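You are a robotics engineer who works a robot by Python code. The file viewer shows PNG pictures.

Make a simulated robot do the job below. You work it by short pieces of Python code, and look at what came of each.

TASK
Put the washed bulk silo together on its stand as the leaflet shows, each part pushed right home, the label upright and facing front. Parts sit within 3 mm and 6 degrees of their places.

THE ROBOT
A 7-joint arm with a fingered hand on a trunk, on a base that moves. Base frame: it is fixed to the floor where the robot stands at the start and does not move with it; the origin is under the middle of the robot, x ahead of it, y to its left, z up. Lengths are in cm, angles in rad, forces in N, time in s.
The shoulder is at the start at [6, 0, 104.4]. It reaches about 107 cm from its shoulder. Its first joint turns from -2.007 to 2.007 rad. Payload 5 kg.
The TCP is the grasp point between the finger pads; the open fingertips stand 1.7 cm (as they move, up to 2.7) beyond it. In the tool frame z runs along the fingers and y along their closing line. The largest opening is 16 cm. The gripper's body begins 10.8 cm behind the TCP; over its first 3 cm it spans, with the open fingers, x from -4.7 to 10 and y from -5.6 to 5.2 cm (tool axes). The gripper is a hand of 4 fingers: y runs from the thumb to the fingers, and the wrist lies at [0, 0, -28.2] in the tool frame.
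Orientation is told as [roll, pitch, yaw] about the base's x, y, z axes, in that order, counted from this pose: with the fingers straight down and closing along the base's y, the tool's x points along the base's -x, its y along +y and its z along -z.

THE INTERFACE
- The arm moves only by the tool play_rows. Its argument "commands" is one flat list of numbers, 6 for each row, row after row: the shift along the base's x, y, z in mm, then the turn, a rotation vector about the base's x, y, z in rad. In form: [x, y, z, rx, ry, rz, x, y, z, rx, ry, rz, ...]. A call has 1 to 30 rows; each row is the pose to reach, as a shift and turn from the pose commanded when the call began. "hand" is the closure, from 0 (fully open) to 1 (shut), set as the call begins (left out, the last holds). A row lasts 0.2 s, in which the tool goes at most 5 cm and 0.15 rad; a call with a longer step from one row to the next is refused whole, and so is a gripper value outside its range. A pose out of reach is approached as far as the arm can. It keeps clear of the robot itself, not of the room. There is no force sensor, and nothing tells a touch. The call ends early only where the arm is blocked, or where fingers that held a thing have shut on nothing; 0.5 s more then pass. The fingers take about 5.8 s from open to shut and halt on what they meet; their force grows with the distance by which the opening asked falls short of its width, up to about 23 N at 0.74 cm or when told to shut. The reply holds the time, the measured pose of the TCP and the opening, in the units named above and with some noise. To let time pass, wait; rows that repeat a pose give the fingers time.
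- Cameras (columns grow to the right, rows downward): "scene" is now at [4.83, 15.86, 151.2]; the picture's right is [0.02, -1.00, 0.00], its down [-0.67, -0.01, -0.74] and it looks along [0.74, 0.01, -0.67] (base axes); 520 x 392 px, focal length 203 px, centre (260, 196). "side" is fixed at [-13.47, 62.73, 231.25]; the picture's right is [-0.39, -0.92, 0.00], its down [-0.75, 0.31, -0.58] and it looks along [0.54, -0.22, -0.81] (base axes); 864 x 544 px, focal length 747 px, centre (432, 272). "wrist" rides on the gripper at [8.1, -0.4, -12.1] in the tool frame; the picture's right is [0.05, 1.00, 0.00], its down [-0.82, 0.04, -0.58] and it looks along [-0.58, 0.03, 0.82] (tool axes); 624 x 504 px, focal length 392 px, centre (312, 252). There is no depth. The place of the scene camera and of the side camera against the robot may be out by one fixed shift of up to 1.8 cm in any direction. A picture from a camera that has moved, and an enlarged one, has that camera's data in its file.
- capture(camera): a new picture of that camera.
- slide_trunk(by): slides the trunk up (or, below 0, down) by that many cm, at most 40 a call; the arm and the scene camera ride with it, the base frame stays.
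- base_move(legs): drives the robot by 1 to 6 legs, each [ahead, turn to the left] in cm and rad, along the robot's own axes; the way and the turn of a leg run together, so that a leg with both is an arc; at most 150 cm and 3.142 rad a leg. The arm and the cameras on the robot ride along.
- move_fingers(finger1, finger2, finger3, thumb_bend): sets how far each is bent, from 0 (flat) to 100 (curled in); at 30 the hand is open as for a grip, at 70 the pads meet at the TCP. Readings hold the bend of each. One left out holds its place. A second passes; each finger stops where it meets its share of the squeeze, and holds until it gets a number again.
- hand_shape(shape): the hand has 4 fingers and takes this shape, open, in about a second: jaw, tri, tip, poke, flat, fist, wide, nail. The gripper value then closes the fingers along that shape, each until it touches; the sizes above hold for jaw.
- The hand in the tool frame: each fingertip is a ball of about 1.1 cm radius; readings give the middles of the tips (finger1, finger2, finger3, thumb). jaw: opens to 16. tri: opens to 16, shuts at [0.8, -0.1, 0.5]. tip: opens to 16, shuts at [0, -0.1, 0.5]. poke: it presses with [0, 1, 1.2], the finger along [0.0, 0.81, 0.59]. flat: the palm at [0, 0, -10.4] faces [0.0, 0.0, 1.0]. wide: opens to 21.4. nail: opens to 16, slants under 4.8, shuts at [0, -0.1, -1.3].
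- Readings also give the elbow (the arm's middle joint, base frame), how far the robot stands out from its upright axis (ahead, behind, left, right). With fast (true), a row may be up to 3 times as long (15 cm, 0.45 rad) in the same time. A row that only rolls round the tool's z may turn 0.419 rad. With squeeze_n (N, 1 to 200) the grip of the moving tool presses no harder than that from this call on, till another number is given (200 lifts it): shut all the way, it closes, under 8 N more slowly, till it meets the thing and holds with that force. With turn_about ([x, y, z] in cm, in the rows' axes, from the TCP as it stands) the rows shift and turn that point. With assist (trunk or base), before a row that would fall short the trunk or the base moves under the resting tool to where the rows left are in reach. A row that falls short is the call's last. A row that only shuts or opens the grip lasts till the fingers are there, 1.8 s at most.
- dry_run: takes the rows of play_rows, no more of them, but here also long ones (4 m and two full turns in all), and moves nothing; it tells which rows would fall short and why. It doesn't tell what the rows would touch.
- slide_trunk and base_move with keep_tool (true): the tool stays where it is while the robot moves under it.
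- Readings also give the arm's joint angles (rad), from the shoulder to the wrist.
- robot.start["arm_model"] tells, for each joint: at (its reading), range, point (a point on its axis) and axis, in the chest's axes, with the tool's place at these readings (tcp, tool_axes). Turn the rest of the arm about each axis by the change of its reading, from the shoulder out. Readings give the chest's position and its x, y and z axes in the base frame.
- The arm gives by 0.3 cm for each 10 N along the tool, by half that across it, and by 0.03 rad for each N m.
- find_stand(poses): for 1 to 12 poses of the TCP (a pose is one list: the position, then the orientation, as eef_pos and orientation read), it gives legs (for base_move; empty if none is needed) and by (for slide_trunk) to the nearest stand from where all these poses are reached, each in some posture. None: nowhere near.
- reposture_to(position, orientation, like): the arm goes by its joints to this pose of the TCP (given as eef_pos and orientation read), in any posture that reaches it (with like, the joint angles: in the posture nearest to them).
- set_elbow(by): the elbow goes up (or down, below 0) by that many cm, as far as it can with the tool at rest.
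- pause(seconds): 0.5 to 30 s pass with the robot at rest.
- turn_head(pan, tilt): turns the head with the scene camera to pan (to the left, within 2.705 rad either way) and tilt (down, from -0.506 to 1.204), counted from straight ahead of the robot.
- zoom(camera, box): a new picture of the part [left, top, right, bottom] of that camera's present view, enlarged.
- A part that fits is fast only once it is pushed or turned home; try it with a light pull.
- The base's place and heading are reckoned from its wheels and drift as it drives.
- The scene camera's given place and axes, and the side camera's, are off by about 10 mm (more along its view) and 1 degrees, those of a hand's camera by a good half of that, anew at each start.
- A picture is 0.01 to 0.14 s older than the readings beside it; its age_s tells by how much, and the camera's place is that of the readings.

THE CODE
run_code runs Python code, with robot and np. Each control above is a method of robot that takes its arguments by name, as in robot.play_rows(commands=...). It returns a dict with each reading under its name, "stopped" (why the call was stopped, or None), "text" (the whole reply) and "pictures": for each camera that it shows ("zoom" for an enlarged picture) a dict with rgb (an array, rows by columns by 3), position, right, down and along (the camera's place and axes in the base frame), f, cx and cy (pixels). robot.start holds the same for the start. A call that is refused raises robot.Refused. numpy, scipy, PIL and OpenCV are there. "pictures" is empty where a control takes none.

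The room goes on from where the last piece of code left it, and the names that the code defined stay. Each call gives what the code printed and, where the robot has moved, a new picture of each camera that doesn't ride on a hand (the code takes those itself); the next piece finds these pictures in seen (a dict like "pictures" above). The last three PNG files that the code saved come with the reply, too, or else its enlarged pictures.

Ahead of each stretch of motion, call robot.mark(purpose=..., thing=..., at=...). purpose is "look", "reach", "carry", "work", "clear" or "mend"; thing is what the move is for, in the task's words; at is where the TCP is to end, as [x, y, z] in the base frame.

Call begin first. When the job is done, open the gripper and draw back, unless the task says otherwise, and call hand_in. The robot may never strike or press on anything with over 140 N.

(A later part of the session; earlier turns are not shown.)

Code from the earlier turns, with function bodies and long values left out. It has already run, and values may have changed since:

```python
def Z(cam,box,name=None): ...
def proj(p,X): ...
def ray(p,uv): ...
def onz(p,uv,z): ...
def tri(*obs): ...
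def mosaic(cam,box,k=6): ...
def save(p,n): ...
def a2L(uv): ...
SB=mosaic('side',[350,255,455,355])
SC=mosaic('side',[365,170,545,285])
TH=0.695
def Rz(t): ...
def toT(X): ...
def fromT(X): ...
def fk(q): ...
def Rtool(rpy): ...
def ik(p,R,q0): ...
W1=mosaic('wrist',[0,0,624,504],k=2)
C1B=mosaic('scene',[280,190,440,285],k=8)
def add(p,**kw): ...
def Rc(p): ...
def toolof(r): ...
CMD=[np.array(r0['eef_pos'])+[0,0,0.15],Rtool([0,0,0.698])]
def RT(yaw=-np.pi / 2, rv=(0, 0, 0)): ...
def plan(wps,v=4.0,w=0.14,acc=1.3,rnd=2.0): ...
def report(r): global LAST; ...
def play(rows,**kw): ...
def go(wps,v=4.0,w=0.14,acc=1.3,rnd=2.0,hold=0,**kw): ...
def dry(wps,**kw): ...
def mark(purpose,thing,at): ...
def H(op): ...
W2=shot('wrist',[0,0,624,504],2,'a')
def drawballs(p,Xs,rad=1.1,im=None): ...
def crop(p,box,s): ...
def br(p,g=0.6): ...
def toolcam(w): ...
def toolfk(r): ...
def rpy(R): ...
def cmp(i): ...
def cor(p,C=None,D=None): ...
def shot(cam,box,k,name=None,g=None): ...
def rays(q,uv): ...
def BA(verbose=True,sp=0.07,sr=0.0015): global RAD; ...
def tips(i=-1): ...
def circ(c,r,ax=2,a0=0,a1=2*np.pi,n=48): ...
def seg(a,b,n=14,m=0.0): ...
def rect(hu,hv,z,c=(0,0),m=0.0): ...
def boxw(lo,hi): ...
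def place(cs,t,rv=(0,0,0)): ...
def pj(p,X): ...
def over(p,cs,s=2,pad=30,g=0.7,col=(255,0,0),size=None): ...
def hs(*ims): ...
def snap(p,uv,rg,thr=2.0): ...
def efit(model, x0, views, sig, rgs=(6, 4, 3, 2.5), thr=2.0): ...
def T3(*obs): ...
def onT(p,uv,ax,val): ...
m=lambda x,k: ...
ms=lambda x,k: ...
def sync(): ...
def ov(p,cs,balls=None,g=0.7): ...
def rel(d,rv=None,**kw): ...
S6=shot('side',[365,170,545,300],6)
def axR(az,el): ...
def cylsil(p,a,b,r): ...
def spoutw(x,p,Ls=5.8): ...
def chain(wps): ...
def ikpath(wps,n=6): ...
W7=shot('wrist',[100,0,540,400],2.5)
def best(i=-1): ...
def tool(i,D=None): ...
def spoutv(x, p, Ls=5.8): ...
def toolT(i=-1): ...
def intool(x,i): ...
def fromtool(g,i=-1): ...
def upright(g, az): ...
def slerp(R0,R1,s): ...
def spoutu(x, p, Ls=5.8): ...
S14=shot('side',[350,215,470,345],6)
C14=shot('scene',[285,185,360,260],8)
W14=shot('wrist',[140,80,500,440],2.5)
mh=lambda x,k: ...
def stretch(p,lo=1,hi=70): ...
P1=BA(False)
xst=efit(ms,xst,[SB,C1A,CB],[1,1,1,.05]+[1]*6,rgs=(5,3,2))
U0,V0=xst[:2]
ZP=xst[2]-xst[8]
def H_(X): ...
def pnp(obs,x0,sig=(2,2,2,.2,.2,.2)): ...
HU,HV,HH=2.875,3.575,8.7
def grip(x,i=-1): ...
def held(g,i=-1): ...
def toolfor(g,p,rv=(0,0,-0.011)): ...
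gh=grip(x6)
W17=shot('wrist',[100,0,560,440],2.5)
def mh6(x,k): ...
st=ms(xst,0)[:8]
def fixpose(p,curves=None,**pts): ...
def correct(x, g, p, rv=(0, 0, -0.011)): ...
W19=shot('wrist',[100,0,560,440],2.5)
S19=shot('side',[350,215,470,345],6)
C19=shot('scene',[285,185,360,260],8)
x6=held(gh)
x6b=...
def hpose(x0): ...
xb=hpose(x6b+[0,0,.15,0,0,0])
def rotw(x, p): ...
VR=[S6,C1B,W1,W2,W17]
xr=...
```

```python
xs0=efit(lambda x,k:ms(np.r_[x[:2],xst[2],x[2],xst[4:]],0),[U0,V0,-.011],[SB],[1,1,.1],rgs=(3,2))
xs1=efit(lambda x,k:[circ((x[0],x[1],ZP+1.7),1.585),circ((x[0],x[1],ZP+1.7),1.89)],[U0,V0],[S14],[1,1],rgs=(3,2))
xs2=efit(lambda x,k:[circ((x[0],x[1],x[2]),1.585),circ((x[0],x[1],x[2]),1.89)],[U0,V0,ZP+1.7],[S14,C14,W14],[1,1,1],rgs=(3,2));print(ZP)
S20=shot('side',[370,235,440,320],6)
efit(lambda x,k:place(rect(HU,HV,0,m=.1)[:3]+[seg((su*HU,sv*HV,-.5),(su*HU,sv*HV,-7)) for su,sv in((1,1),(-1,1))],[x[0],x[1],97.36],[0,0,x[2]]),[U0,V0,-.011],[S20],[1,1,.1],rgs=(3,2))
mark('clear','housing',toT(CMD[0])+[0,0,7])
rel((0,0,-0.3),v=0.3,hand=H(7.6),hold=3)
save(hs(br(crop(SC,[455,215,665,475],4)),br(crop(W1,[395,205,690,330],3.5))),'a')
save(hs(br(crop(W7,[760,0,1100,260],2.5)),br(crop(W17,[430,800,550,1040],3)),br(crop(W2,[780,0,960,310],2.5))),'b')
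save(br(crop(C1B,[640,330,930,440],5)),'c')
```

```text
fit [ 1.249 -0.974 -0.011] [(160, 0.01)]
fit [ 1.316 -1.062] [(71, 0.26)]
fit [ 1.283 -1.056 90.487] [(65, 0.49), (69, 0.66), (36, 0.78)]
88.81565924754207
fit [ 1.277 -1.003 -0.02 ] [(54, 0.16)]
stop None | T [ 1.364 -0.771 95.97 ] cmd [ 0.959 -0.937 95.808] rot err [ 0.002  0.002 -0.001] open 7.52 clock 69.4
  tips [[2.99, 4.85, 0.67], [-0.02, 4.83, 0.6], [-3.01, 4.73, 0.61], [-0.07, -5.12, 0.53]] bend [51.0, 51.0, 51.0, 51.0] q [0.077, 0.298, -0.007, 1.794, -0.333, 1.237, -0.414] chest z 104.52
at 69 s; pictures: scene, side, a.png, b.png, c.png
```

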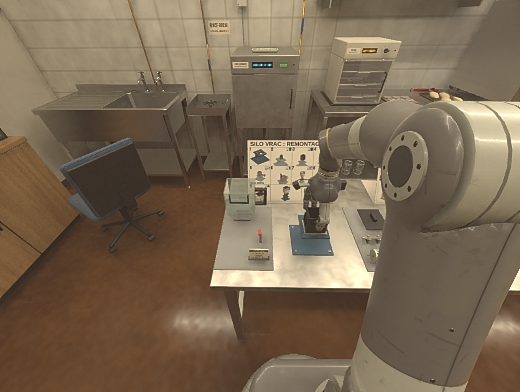

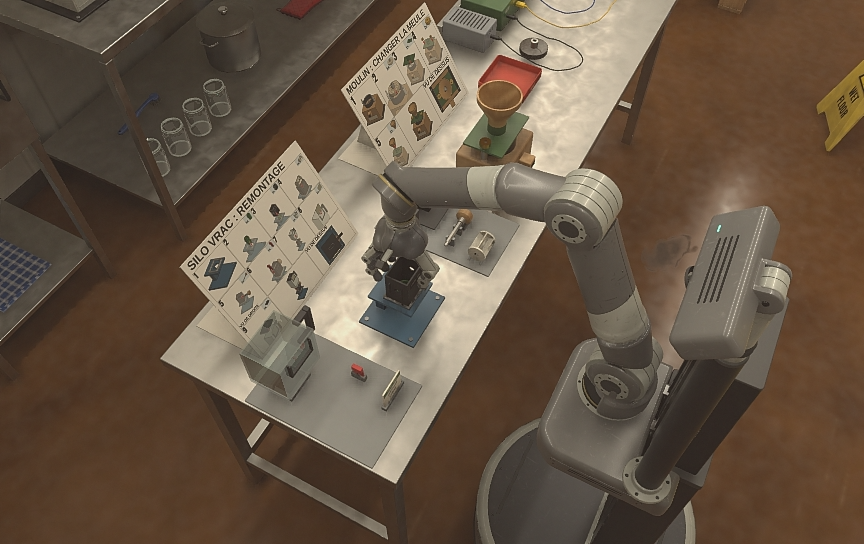

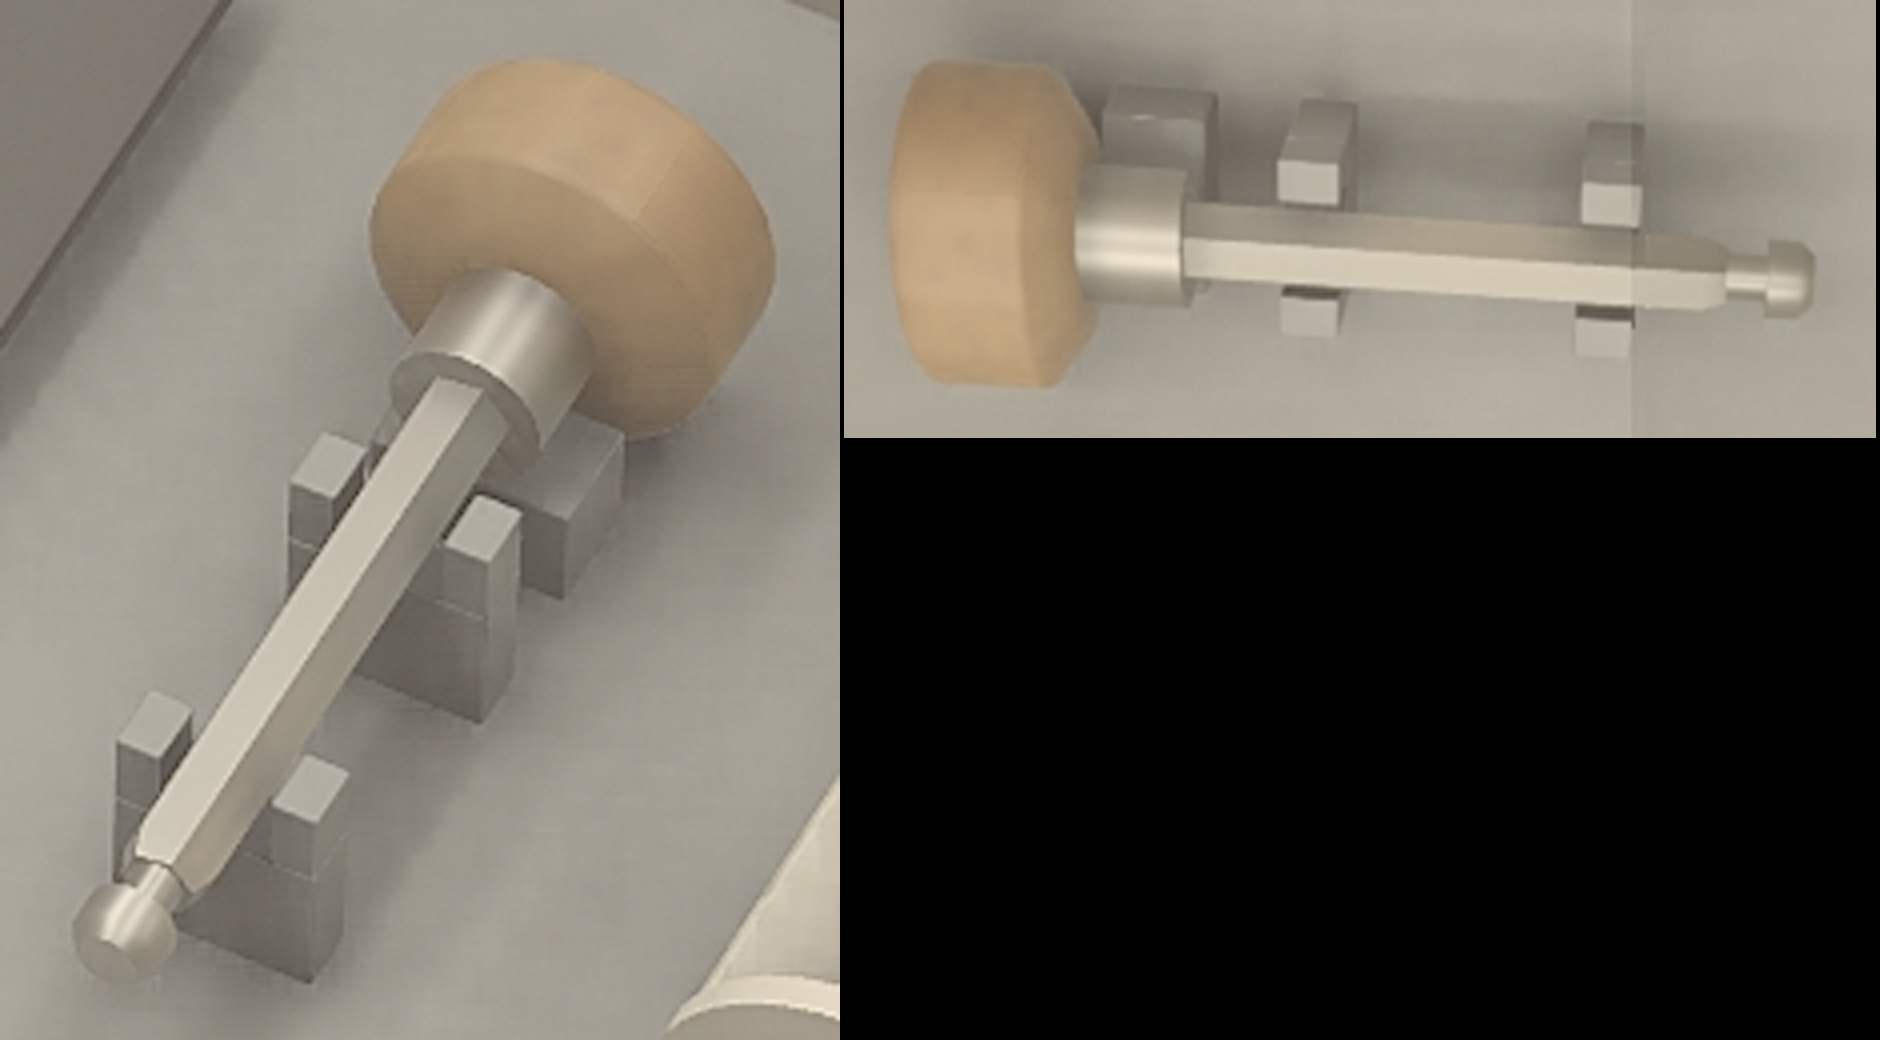

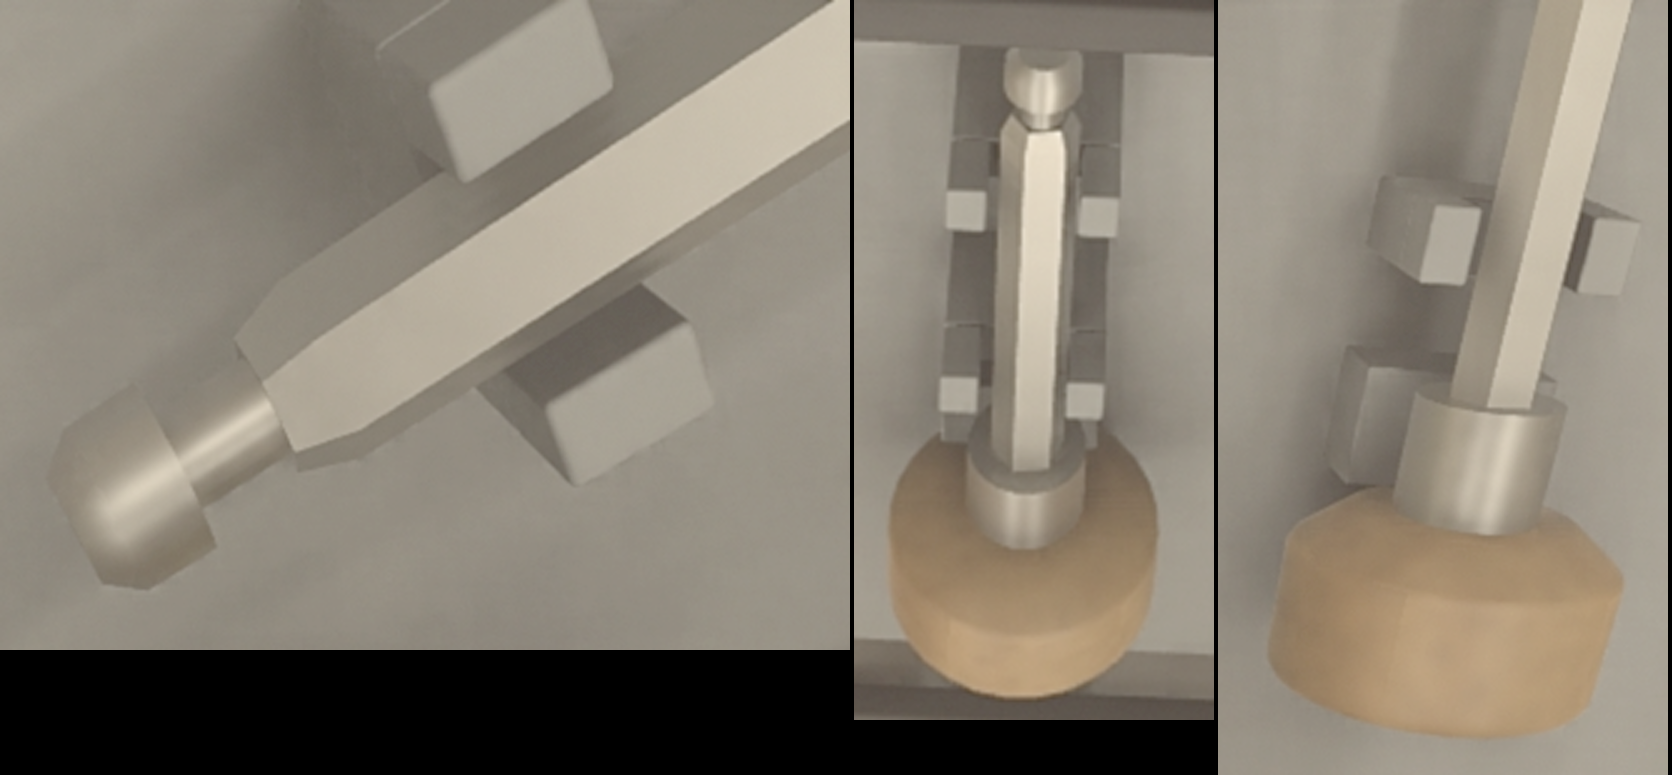

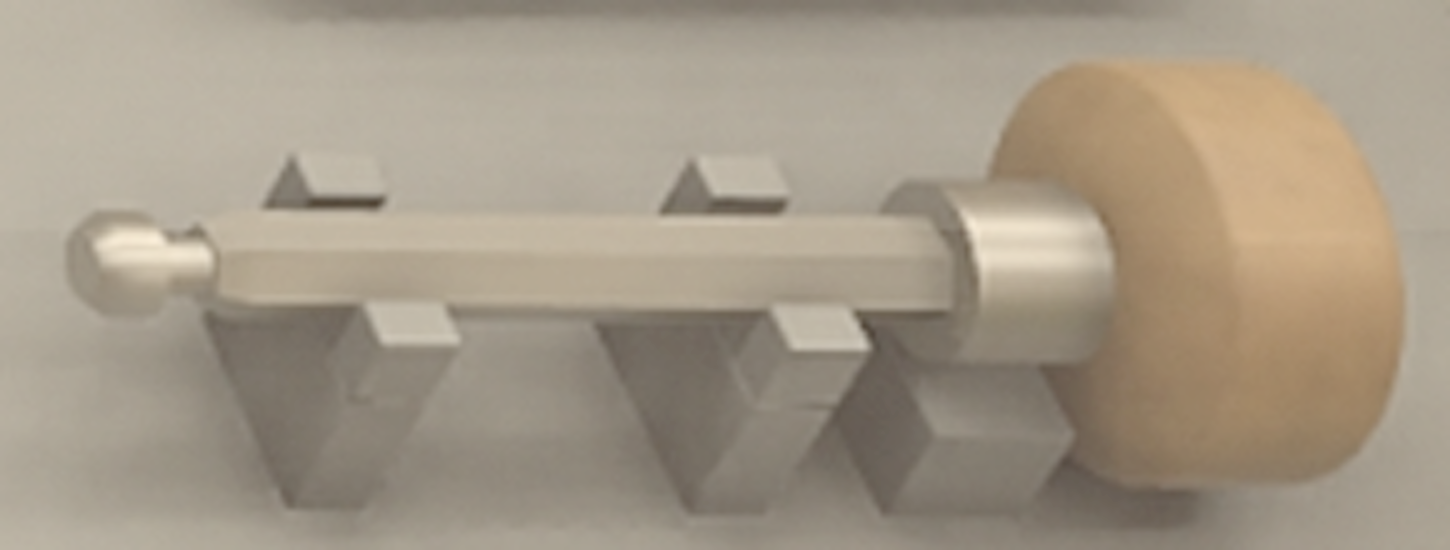

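```python
rel((0,0,5.5),v=2.5)
Y0=-0.011
pr=np.array([xr[0],xr[1]+0.1,xr[2]+1.45+0.5])
mark('reach','rotor',pr)
report(robot.hand_shape(shape='tip'))
CMD[0]=CMD[0]+Rz(TH)@np.array([0.3,0,0.08])
wp=[((-3,-14,101.5),slerp(CMD[1],RT(Y0),.6)),(pr+[0,0,11],RT(Y0)),(pr+[0,0,2.2],RT(Y0))]
go(wp,hand=H(7.6),squeeze_n=200);cmp(-1)
W21=shot('wrist',[100,60,560,440],2.5)
x21=efit(lambda x,k:rotw(np.r_[x,xr[4:]],W21),xr[:4],[W21],[1,1,.05,.01],rgs=(9,6,4,3,2));print(x21-xr[:4])
save(ov(W21,rotw(np.r_[x21,xr[4:]],W21),[1,3]),'a');print(toT(tips()))
```

```text
stop None | T [  1.243  -0.839 101.14 ] cmd [  0.959  -0.937 101.308] rot err [ 0.002 -0.    -0.001] open 7.56 clock 70.6
  tips [[2.99, 4.85, 0.67], [-0.02, 4.83, 0.6], [-3.01, 4.73, 0.61], [-0.07, -5.12, 0.53]] bend [51.0, 51.0, 51.0, 51.0] q [0.075, 0.246, -0.009, 1.723, -0.386, 1.391, -0.466] chest z 104.52
stop None | T [  1.264  -0.844 101.11 ] cmd [  0.959  -0.937 101.308] rot err [ 0.001  0.002 -0.001] open 16.01 clock 71.5
  tips [[2.92, 12.09, -1.18], [0.04, 9.11, 0.68], [-3.0, 11.76, -0.92], [-0.06, -9.01, 0.45]] bend [4.0, 30.0, 9.0, 31.0] q [0.075, 0.246, -0.009, 1.723, -0.387, 1.391, -0.466] chest z 104.52
stop None | T [ -7.214 -25.583  87.05 ] cmd [ -7.065 -25.325  87.154] rot err [0.002 0.004 0.006] open 7.67 clock 75.3
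  tips [[3.02, 12.54, -1.52], [0.04, 4.8, 0.59], [-2.99, 12.21, -1.25], [0.04, -5.21, 0.42]] bend [1.0, 51.0, 3.0, 51.0] q [0.593, 0.415, 0.002, 1.876, -0.272, 0.998, -2.417] chest z 104.52
-1 read [ -7.214 -25.583  87.05 ] [0.002, 0.004, -0.005]
-1 cam  [ -7.221 -25.433  86.996] [0.0002, 0.0055, -0.0062]
-1 fk   [ -7.13  -25.491  87.198] [-0.0007, 0.0054, -0.005]
[33.18, -2.11, 104.52] [[0.7666, 0.6422, -0.0002], [-0.6422, 0.7666, 0.0001], [0.0002, 0.0, 1.0]]
fit [ -7.135 -25.402  83.13   -0.013] [(107, 0.24)]
[-0.069  0.023  0.126 -0.002]
[[-10.149 -12.946  88.672]
 [ -7.221 -20.701  86.543]
 [ -4.142 -13.308  88.372]
 [ -7.275 -30.711  86.709]]
at 75 s; pictures: scene, side, a.png
```

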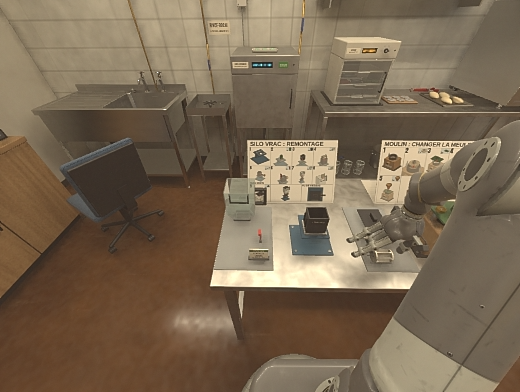

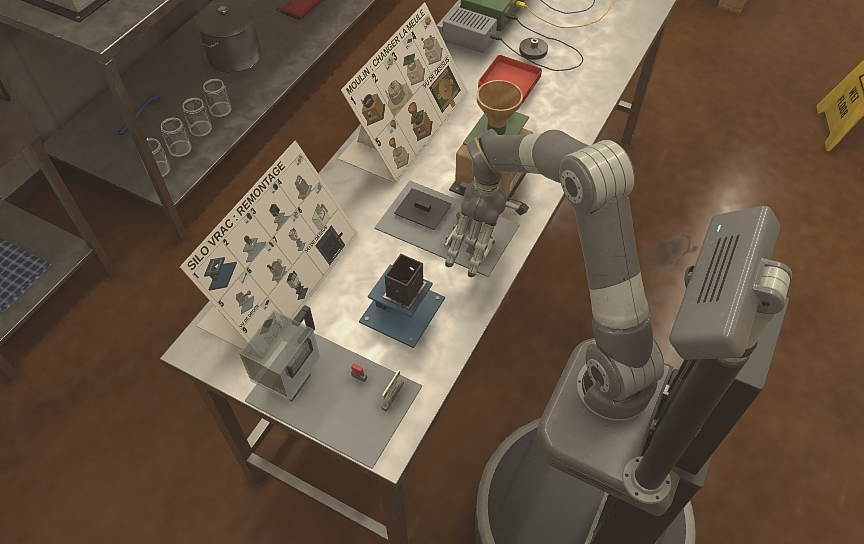

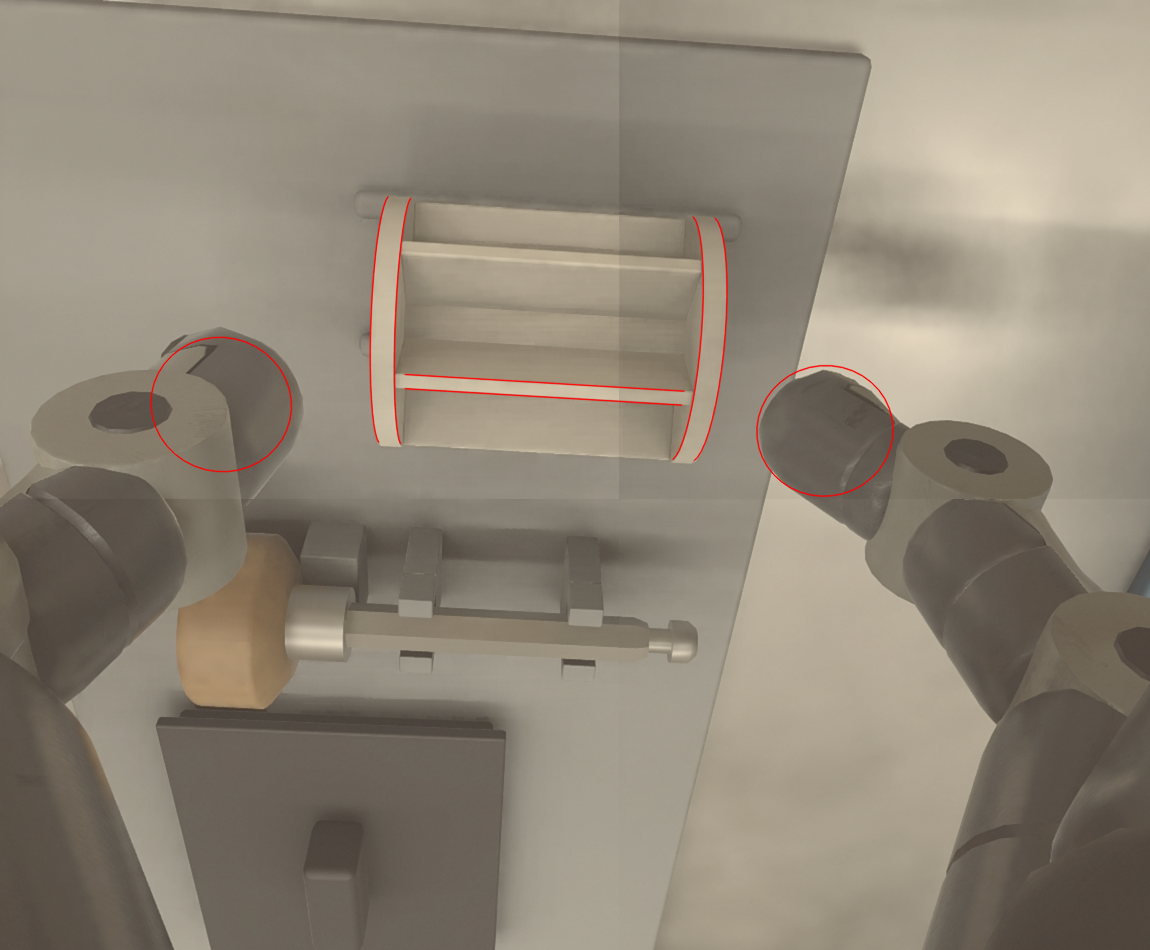

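```python
rel((0.13,0.2,-2.2),v=1.2,hand=H(7.0))
rel((0,0,0),hand=1.0,squeeze_n=8,hold=3)
def rot6(x,p):
    o=(toT(cor(p)['position'])-x[:3]);a=np.arctan2(o[2],o[0]);r,hl,th=xr[4:7]
    cs=[circ((0,y,0),r,1,a-1.2,a+1.2,20) for y in(hl,hl-th,-hl,-hl+th)]
    for ro in(0,-np.pi/3): cs+=place([seg((k*xr[8],-hl+.6,xr[9]),(k*xr[8],hl-.6,xr[9])) for k in(1,-1)],(0,0,0),(0,ro,0))
    return place(cs,x[:3],x[3:6])
W22=shot('wrist',[160,100,480,350],3)
x22=efit(lambda x,k:rot6(x,W22),np.r_[x21[:3],0,xr[7],-.011],[W22],[1,1,1,.1,.1,.1],rgs=(9,6,4,3,2));gr=grip(x22);print(gr[0],toT(tips()))
pf,Rf=toolfor(gr,(xb[0],xb[1],97.36),(0,0,-.018))
mark('carry','rotor',pf)
rel((0,0,1.6),v=0.6)
W23=shot('wrist',[160,100,480,350],3)
x23=efit(lambda x,k:rot6(x,W23),held(gr),[W23],[1,1,1,.1,.1,.1],rgs=(9,6,4,3,2));gr=grip(x23);print(gr[0])
save(hs(ov(W22,rot6(x22,W22),[1,3]),ov(W23,rot6(x23,W23),[1,3])),'a')
```

```text
stop None | T [ -6.972 -25.121  84.91 ] cmd [ -6.935 -25.125  84.954] rot err [0.    0.004 0.006] open 6.98 clock 76.3
  tips [[2.97, 12.46, -1.51], [0.04, 4.56, 0.63], [-2.99, 12.31, -1.23], [-0.07, -4.71, 0.4]] bend [2.0, 53.0, 2.0, 52.0] q [0.586, 0.447, 0.005, 1.894, -0.258, 0.939, -2.389] chest z 104.52
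stop None | T [ -6.972 -25.121  84.92 ] cmd [ -6.935 -25.125  84.954] rot err [0.    0.004 0.006] open 5.65 clock 78.4
  tips [[3.01, 9.83, 0.17], [0.04, 3.86, 0.55], [-3.02, 9.99, 0.31], [0.05, -4.1, 0.4]] bend [24.0, 56.0, 23.0, 56.0] q [0.588, 0.447, 0.005, 1.894, -0.257, 0.939, -2.389] chest z 104.52
fit [ -7.288 -25.498  83.527   0.01   -0.014  -0.004] [(67, 0.33)]
[ 0.26  -0.35   1.471] [[ -9.976 -15.302  84.835]
 [ -7.04  -21.288  84.445]
 [ -3.946 -15.174  84.666]
 [ -7.093 -29.248  84.599]]
stop None | T [ -6.99 -25.08  86.52] cmd [ -6.935 -25.125  86.554] rot err [0.    0.004 0.006] open 5.65 clock 79.6
  tips [[3.06, 9.51, 0.45], [0.01, 3.86, 0.62], [-2.93, 9.83, 0.35], [0.05, -4.1, 0.4]] bend [27.0, 56.0, 24.0, 56.0] q [0.588, 0.421, 0.005, 1.887, -0.269, 0.977, -2.402] chest z 104.52
fit [ -7.307 -25.454  85.066   0.014  -0.022  -0.   ] [(67, 0.47)]
[ 0.231 -0.344  1.49 ]
at 80 s; pictures: scene, side, a.png
```

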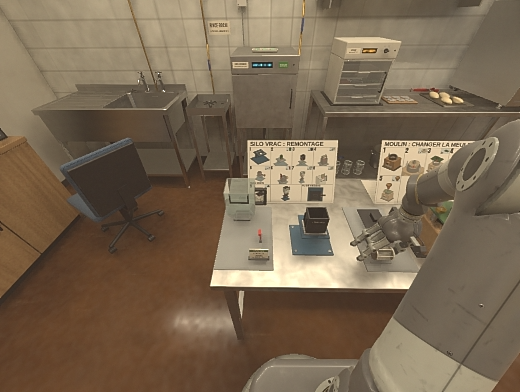

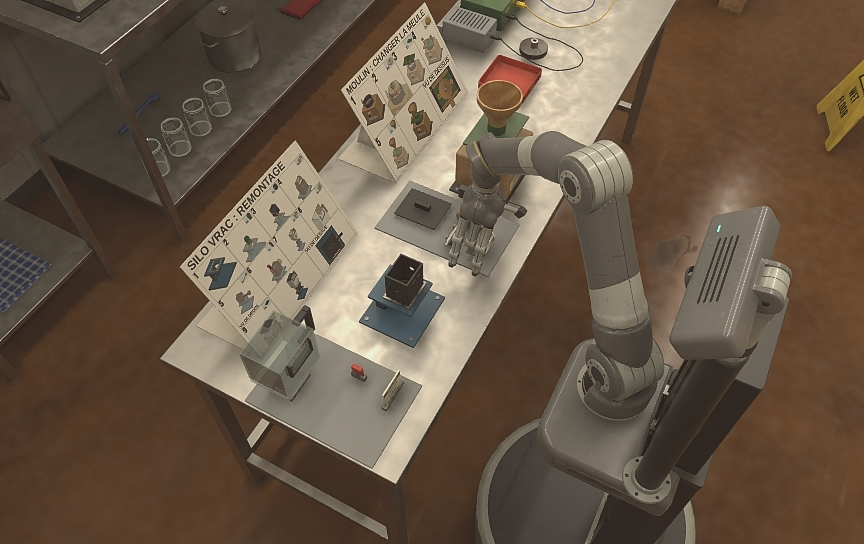

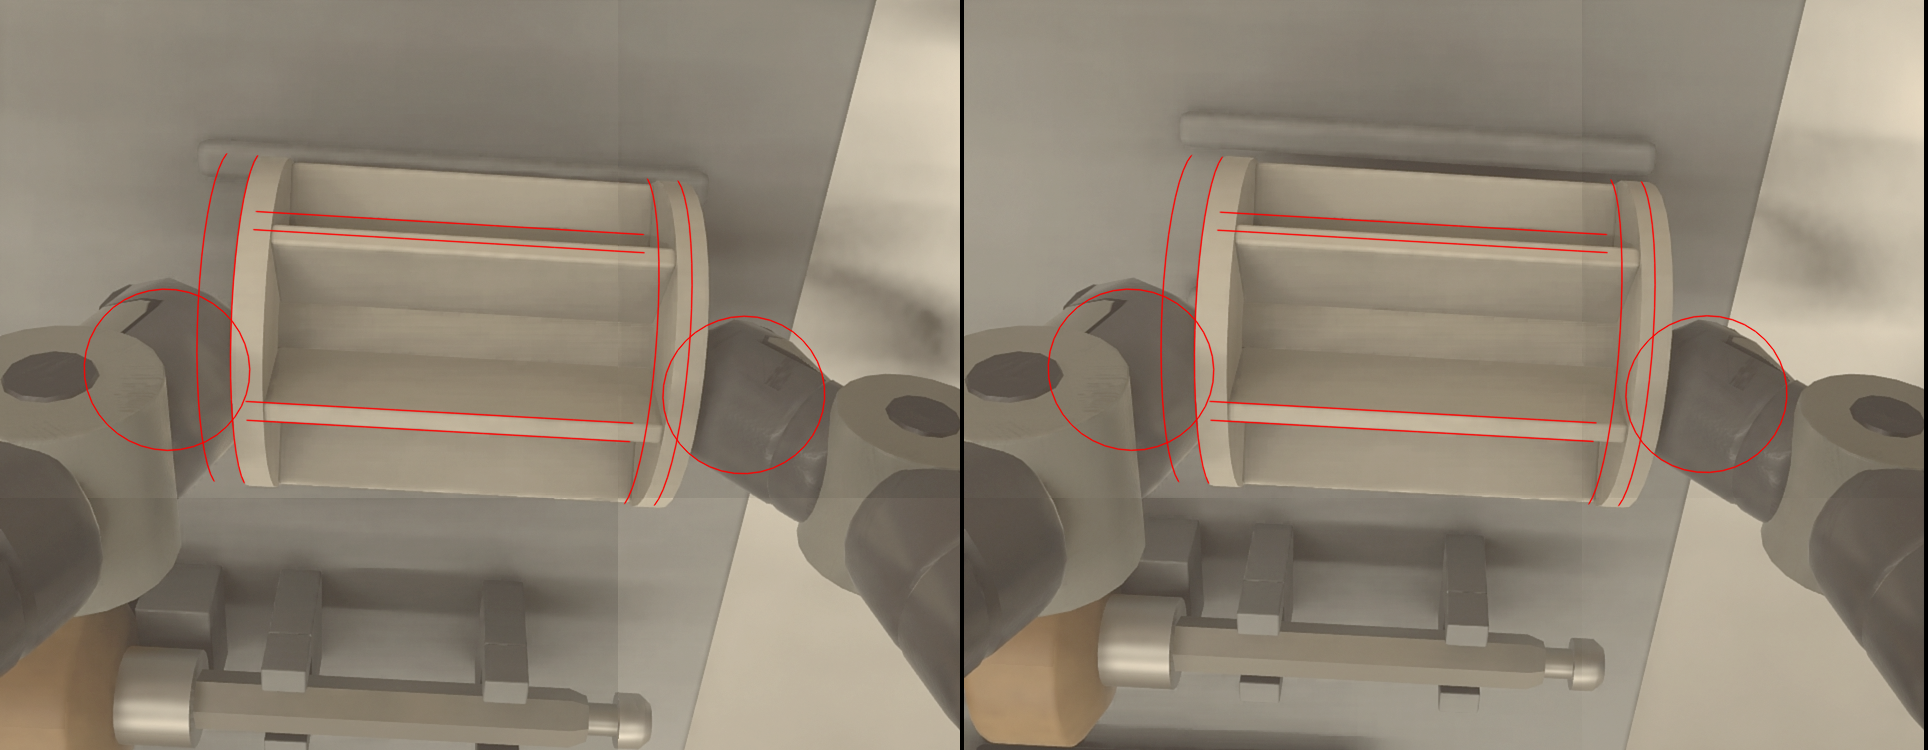

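```python
x23=efit(lambda x,k:rot6(x,W23),[-7.1,-25.18,84.72,0,-.018,-.005],[W23],[1,1,1,.1,.1,.1],rgs=(8,6,4,3,2));gr=grip(x23);print(gr[0])
report(robot.move_fingers(finger2=70,thumb_bend=70))
W24=shot('wrist',[160,100,480,350],3)
x24=efit(lambda x,k:rot6(x,W24),held(gr),[W24],[1,1,1,.1,.1,.1],rgs=(8,6,4,3,2));gr=grip(x24);print(gr[0])
save(hs(ov(W23,rot6(x23,W23),[1,3]),ov(W24,rot6(x24,W24),[1,3])),'a')
```

```text
fit [ -7.083 -25.146  84.665  -0.001  -0.001  -0.008] [(118, 0.26)]
[ 0.007 -0.035  1.889]
stop None | T [ -6.982 -25.086  86.49 ] cmd [ -6.935 -25.125  86.554] rot err [0.    0.004 0.006] open 12.4 clock 80.6
  tips [[3.06, 9.51, 0.45], [0.02, 3.97, 0.73], [-3.01, 9.67, 0.44], [0.03, -4.1, 0.68]] bend [27.0, 55.0, 25.0, 59.0] q [0.588, 0.421, 0.005, 1.887, -0.269, 0.977, -2.402] chest z 104.52
fit [ -7.082 -25.048  84.366   0.016   0.039  -0.009] [(107, 0.24)]
[0.011 0.065 2.167]
at 81 s; pictures: scene, side, a.png
```

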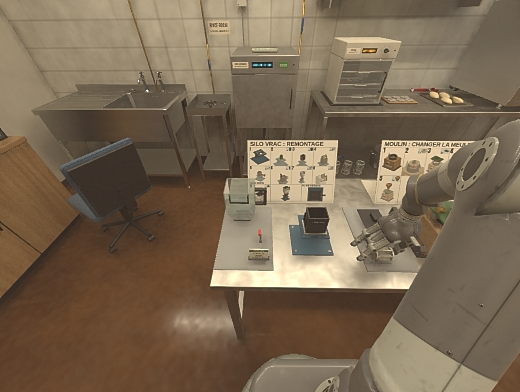

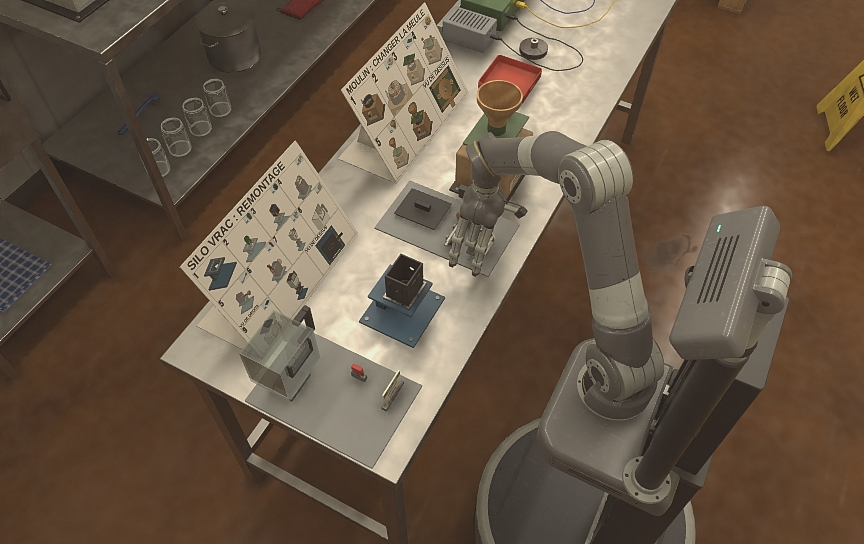

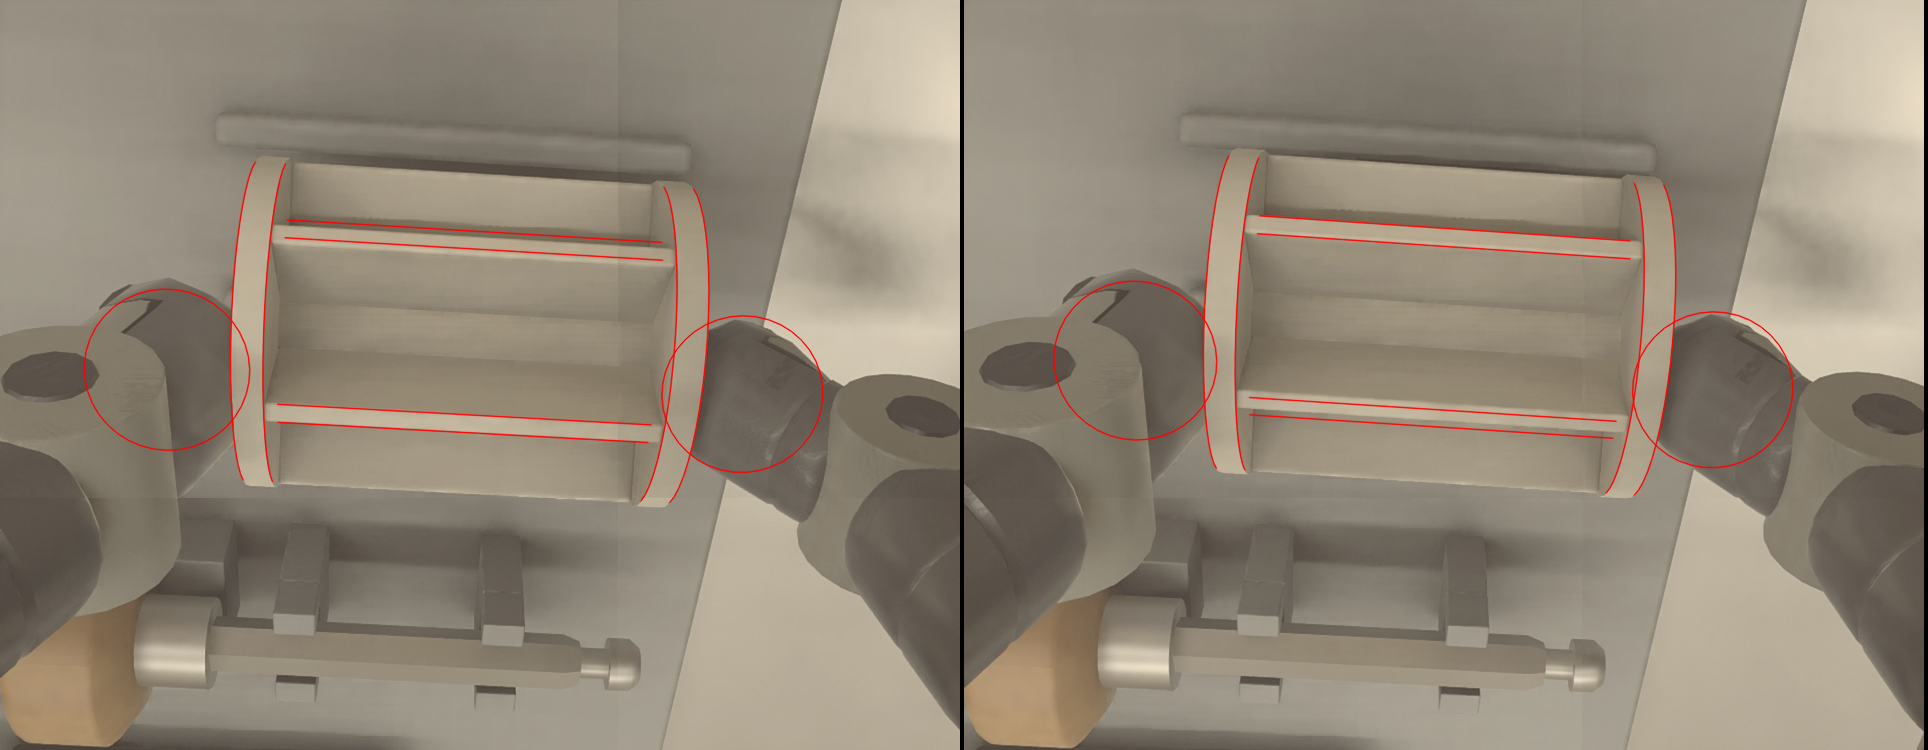

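```python
rel((0,0,1.8),v=0.9)
W25=shot('wrist',[160,100,480,350],3)
x25=efit(lambda x,k:rot6(x,W25),held(gr),[W25],[1,1,1,.1,.1,.1],rgs=(6,4,3,2));g2=grip(x25);print(g2[0]-gr[0])
if np.linalg.norm(g2[0]-gr[0])<0.08:
    gr=g2;HC=np.array([1.285,-1.003,97.36]);HY=-0.018
    ro=x25[4]
    pf,Rf=toolfor(gr,HC+[0,0,2.39+0.4],(0,ro,HY))
    p0=toT(CMD[0])
    go([p0+[0.5,1,8],((-2,-12,104),Rf),(pf+[0,0,2.2],Rf),(pf,Rf)],v=2.8,acc=0.8,rnd=1.5)
    W26=shot('wrist',[130,60,510,400],3);S26=shot('side',[350,200,470,330],6);C26=shot('scene',[285,175,360,250],8)
    hw=place(rect(HU,HV,0,m=.05)+rect(2.516,3.21,0,m=.05),HC,(0,0,HY))
    x26=held(gr);print(x26)
    save(ov(W26,rot6(x26,W26)+hw),'a');save(hs(ov(S26,rot6(x26,S26)+hw),ov(C26,rot6(x26,C26)+hw)),'b')
else: save(ov(W25,rot6(x25,W25),[1,3]),'a')
```

```text
stop None | T [ -7.032 -25.083  88.27 ] cmd [ -6.935 -25.125  88.354] rot err [0.    0.002 0.006] open 12.39 clock 81.6
  tips [[3.06, 9.51, 0.45], [0.02, 3.97, 0.73], [-3.01, 9.67, 0.44], [0.03, -4.1, 0.68]] bend [27.0, 55.0, 25.0, 59.0] q [0.588, 0.391, 0.005, 1.874, -0.283, 1.026, -2.414] chest z 104.52
fit [ -7.12  -24.992  86.249   0.018   0.038  -0.009] [(105, 0.24)]
[0.    0.009 0.01 ]
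stop None | T [  1.244  -0.853 102.26 ] cmd [  1.303  -1.036 102.328] rot err [ 0.002 -0.002  0.   ] open 12.39 clock 85.4
  tips [[3.06, 9.51, 0.45], [0.02, 3.97, 0.73], [-3.01, 9.67, 0.44], [0.03, -4.1, 0.68]] bend [27.0, 55.0, 25.0, 59.0] q [0.223, 0.243, 0.178, 1.703, -0.469, 1.422, -1.99] chest z 104.52
[  1.166  -0.875 100.16    0.003   0.036  -0.017]
at 85 s; pictures: scene, side, a.png, b.png
```

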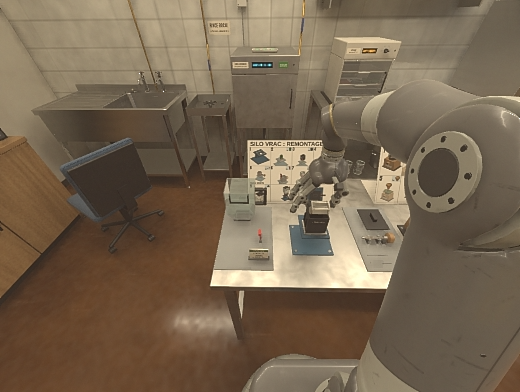

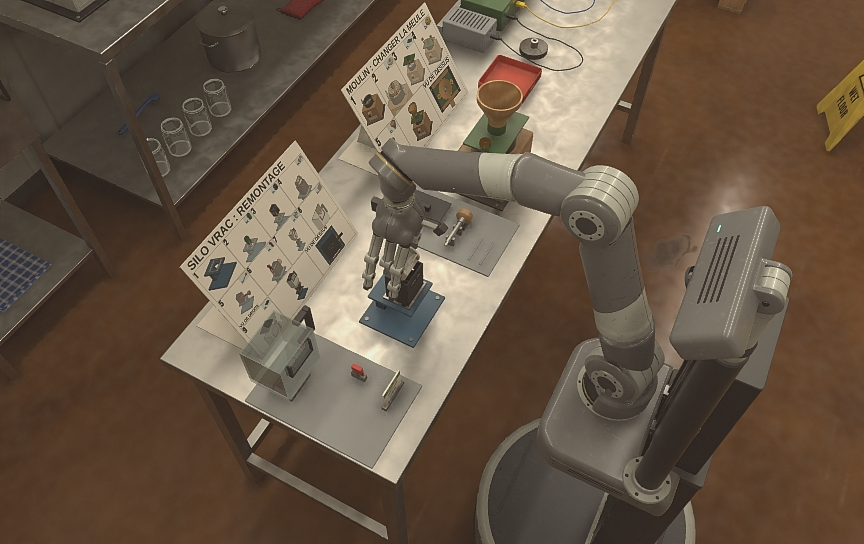

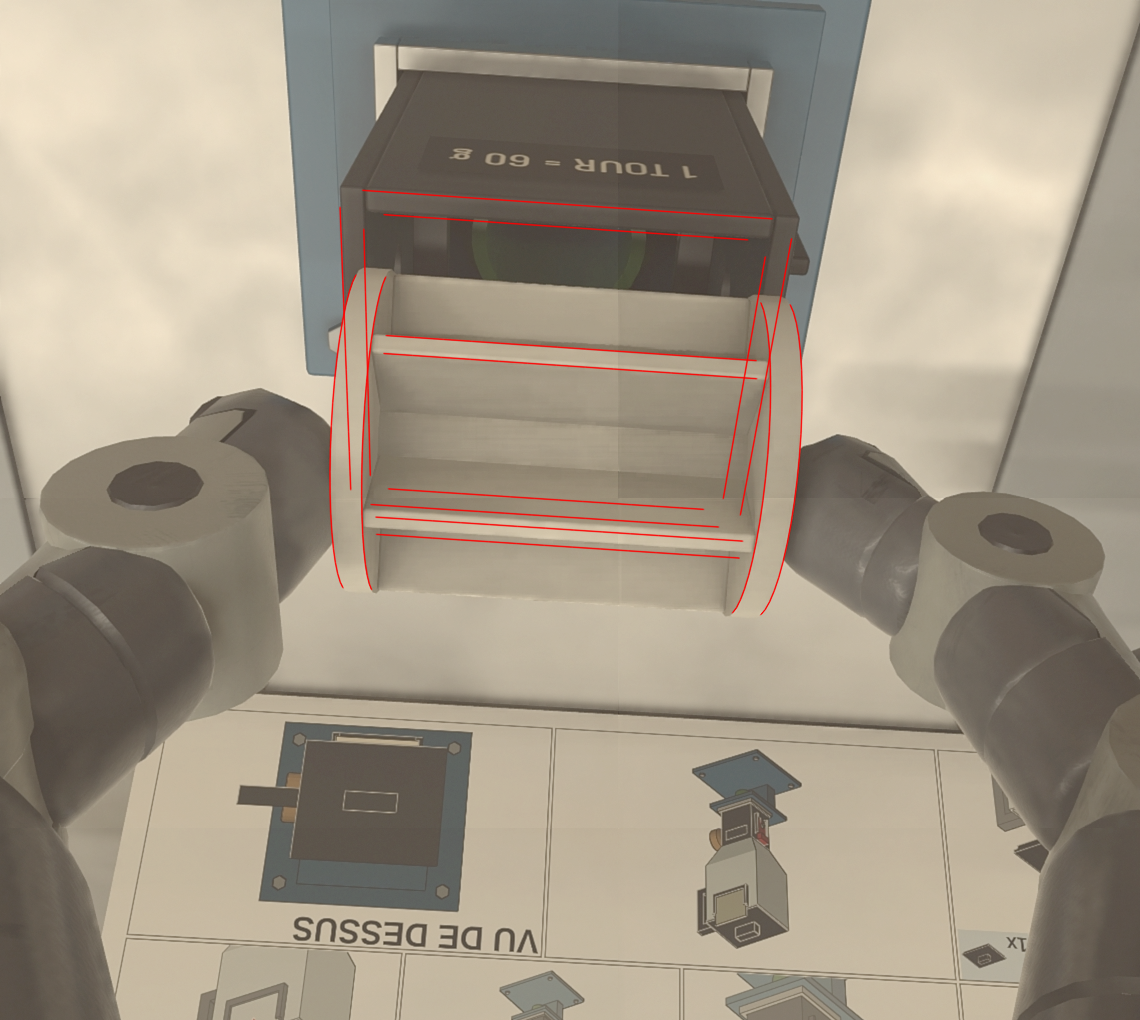

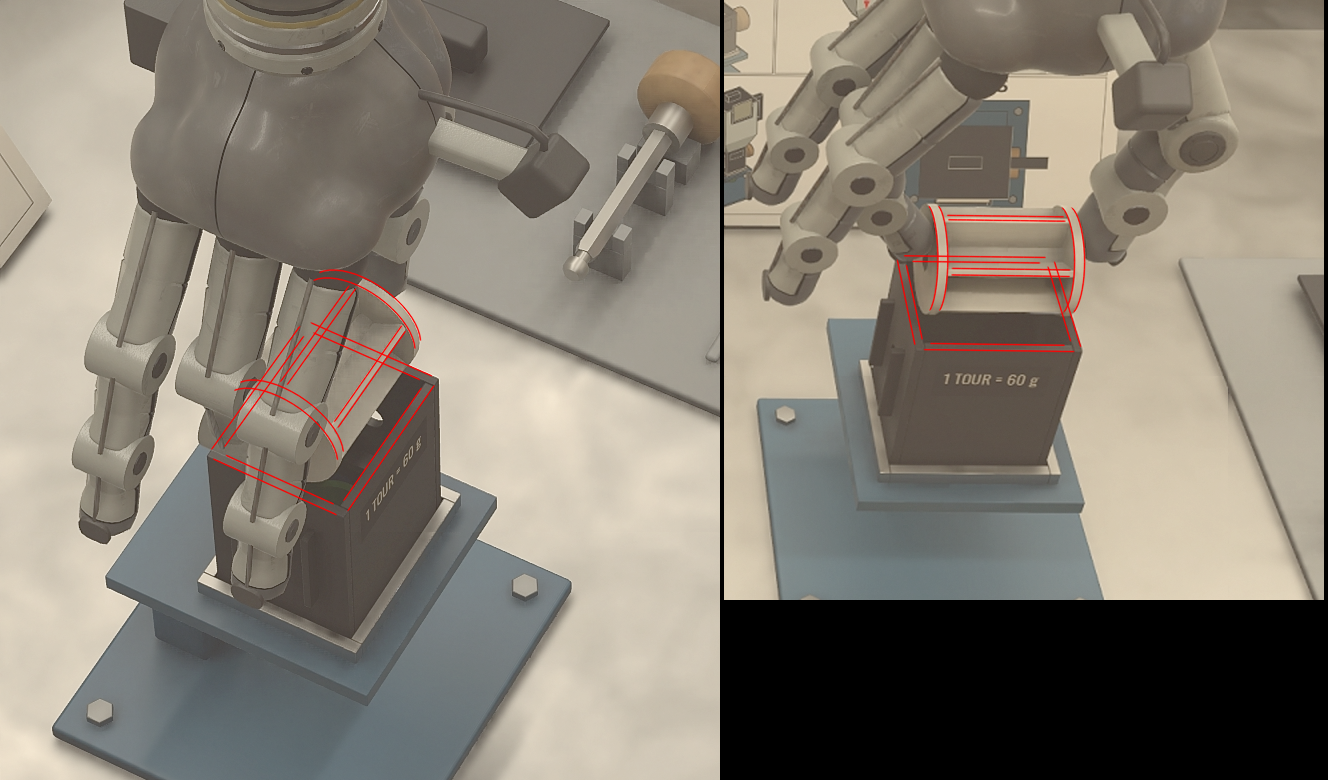

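```python
for n,su,sv in(('HFR',-1,-1),('HFL',-1,1),('HBL',1,1),('HBR',1,-1)): P1[n]=fromT(HC+Rz(HY)@np.array([su*HU,sv*HV,0]))
fixpose(W26,[hw[0],hw[4]],HFR=(341,187),HFL=(799,218),rimFR=(375,43),rimFL=(773,68))
x26=held(gr);print(x26)
xc=efit(lambda x,k:rot6(np.r_[x,x26[3:]],C26),x26[:3],[C26],[1,1,.05],rgs=(3,2))
p1,R1=correct(x26,gr,HC+[0,0,2.5],(0,ro,HY));p2,_=correct(x26,gr,HC+[0,0,0.9],(0,ro,HY))
go([(p1,R1),(p2,R1)],v=0.4,acc=0.2,rnd=0)
W27=shot('wrist',[130,20,510,360],3);C27=shot('scene',[285,175,360,250],8)
fixpose(W27,[hw[0]]+place([seg((-HU,s*HV,-.5),(-HU,s*HV,-7)) for s in(1,-1)],HC,(0,0,HY)))
x27=held(gr);print(x27,x27[:3]-HC)
save(hs(ov(W27,hw)[:700],br(crop(C27,[120,170,420,420],2.5))),'a')
```

```text
pose fix [ 0.07  -0.008 -0.052 -0.002 -0.    -0.   ] rms 0.56
[  1.213  -0.929 100.108   0.001   0.037  -0.018]
fit [  1.159  -0.891 100.093] [(132, 0.38)]
stop None | T [  1.39   -1.131 100.39 ] cmd [  1.377  -1.107 100.479] rot err [ 0.004 -0.003  0.001] open 12.39 clock 87.0
  tips [[3.06, 9.51, 0.45], [0.02, 3.97, 0.73], [-3.01, 9.67, 0.44], [0.03, -4.1, 0.68]] bend [27.0, 55.0, 25.0, 59.0] q [0.225, 0.258, 0.176, 1.731, -0.454, 1.367, -1.969] chest z 104.52
pose fix [ 0.056  0.059 -0.229  0.    -0.    -0.   ] rms 0.38
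[ 1.32  -1.078 98.108  0.003  0.035 -0.018] [ 0.035 -0.075  0.748]
at 87 s; pictures: scene, side, a.png
```

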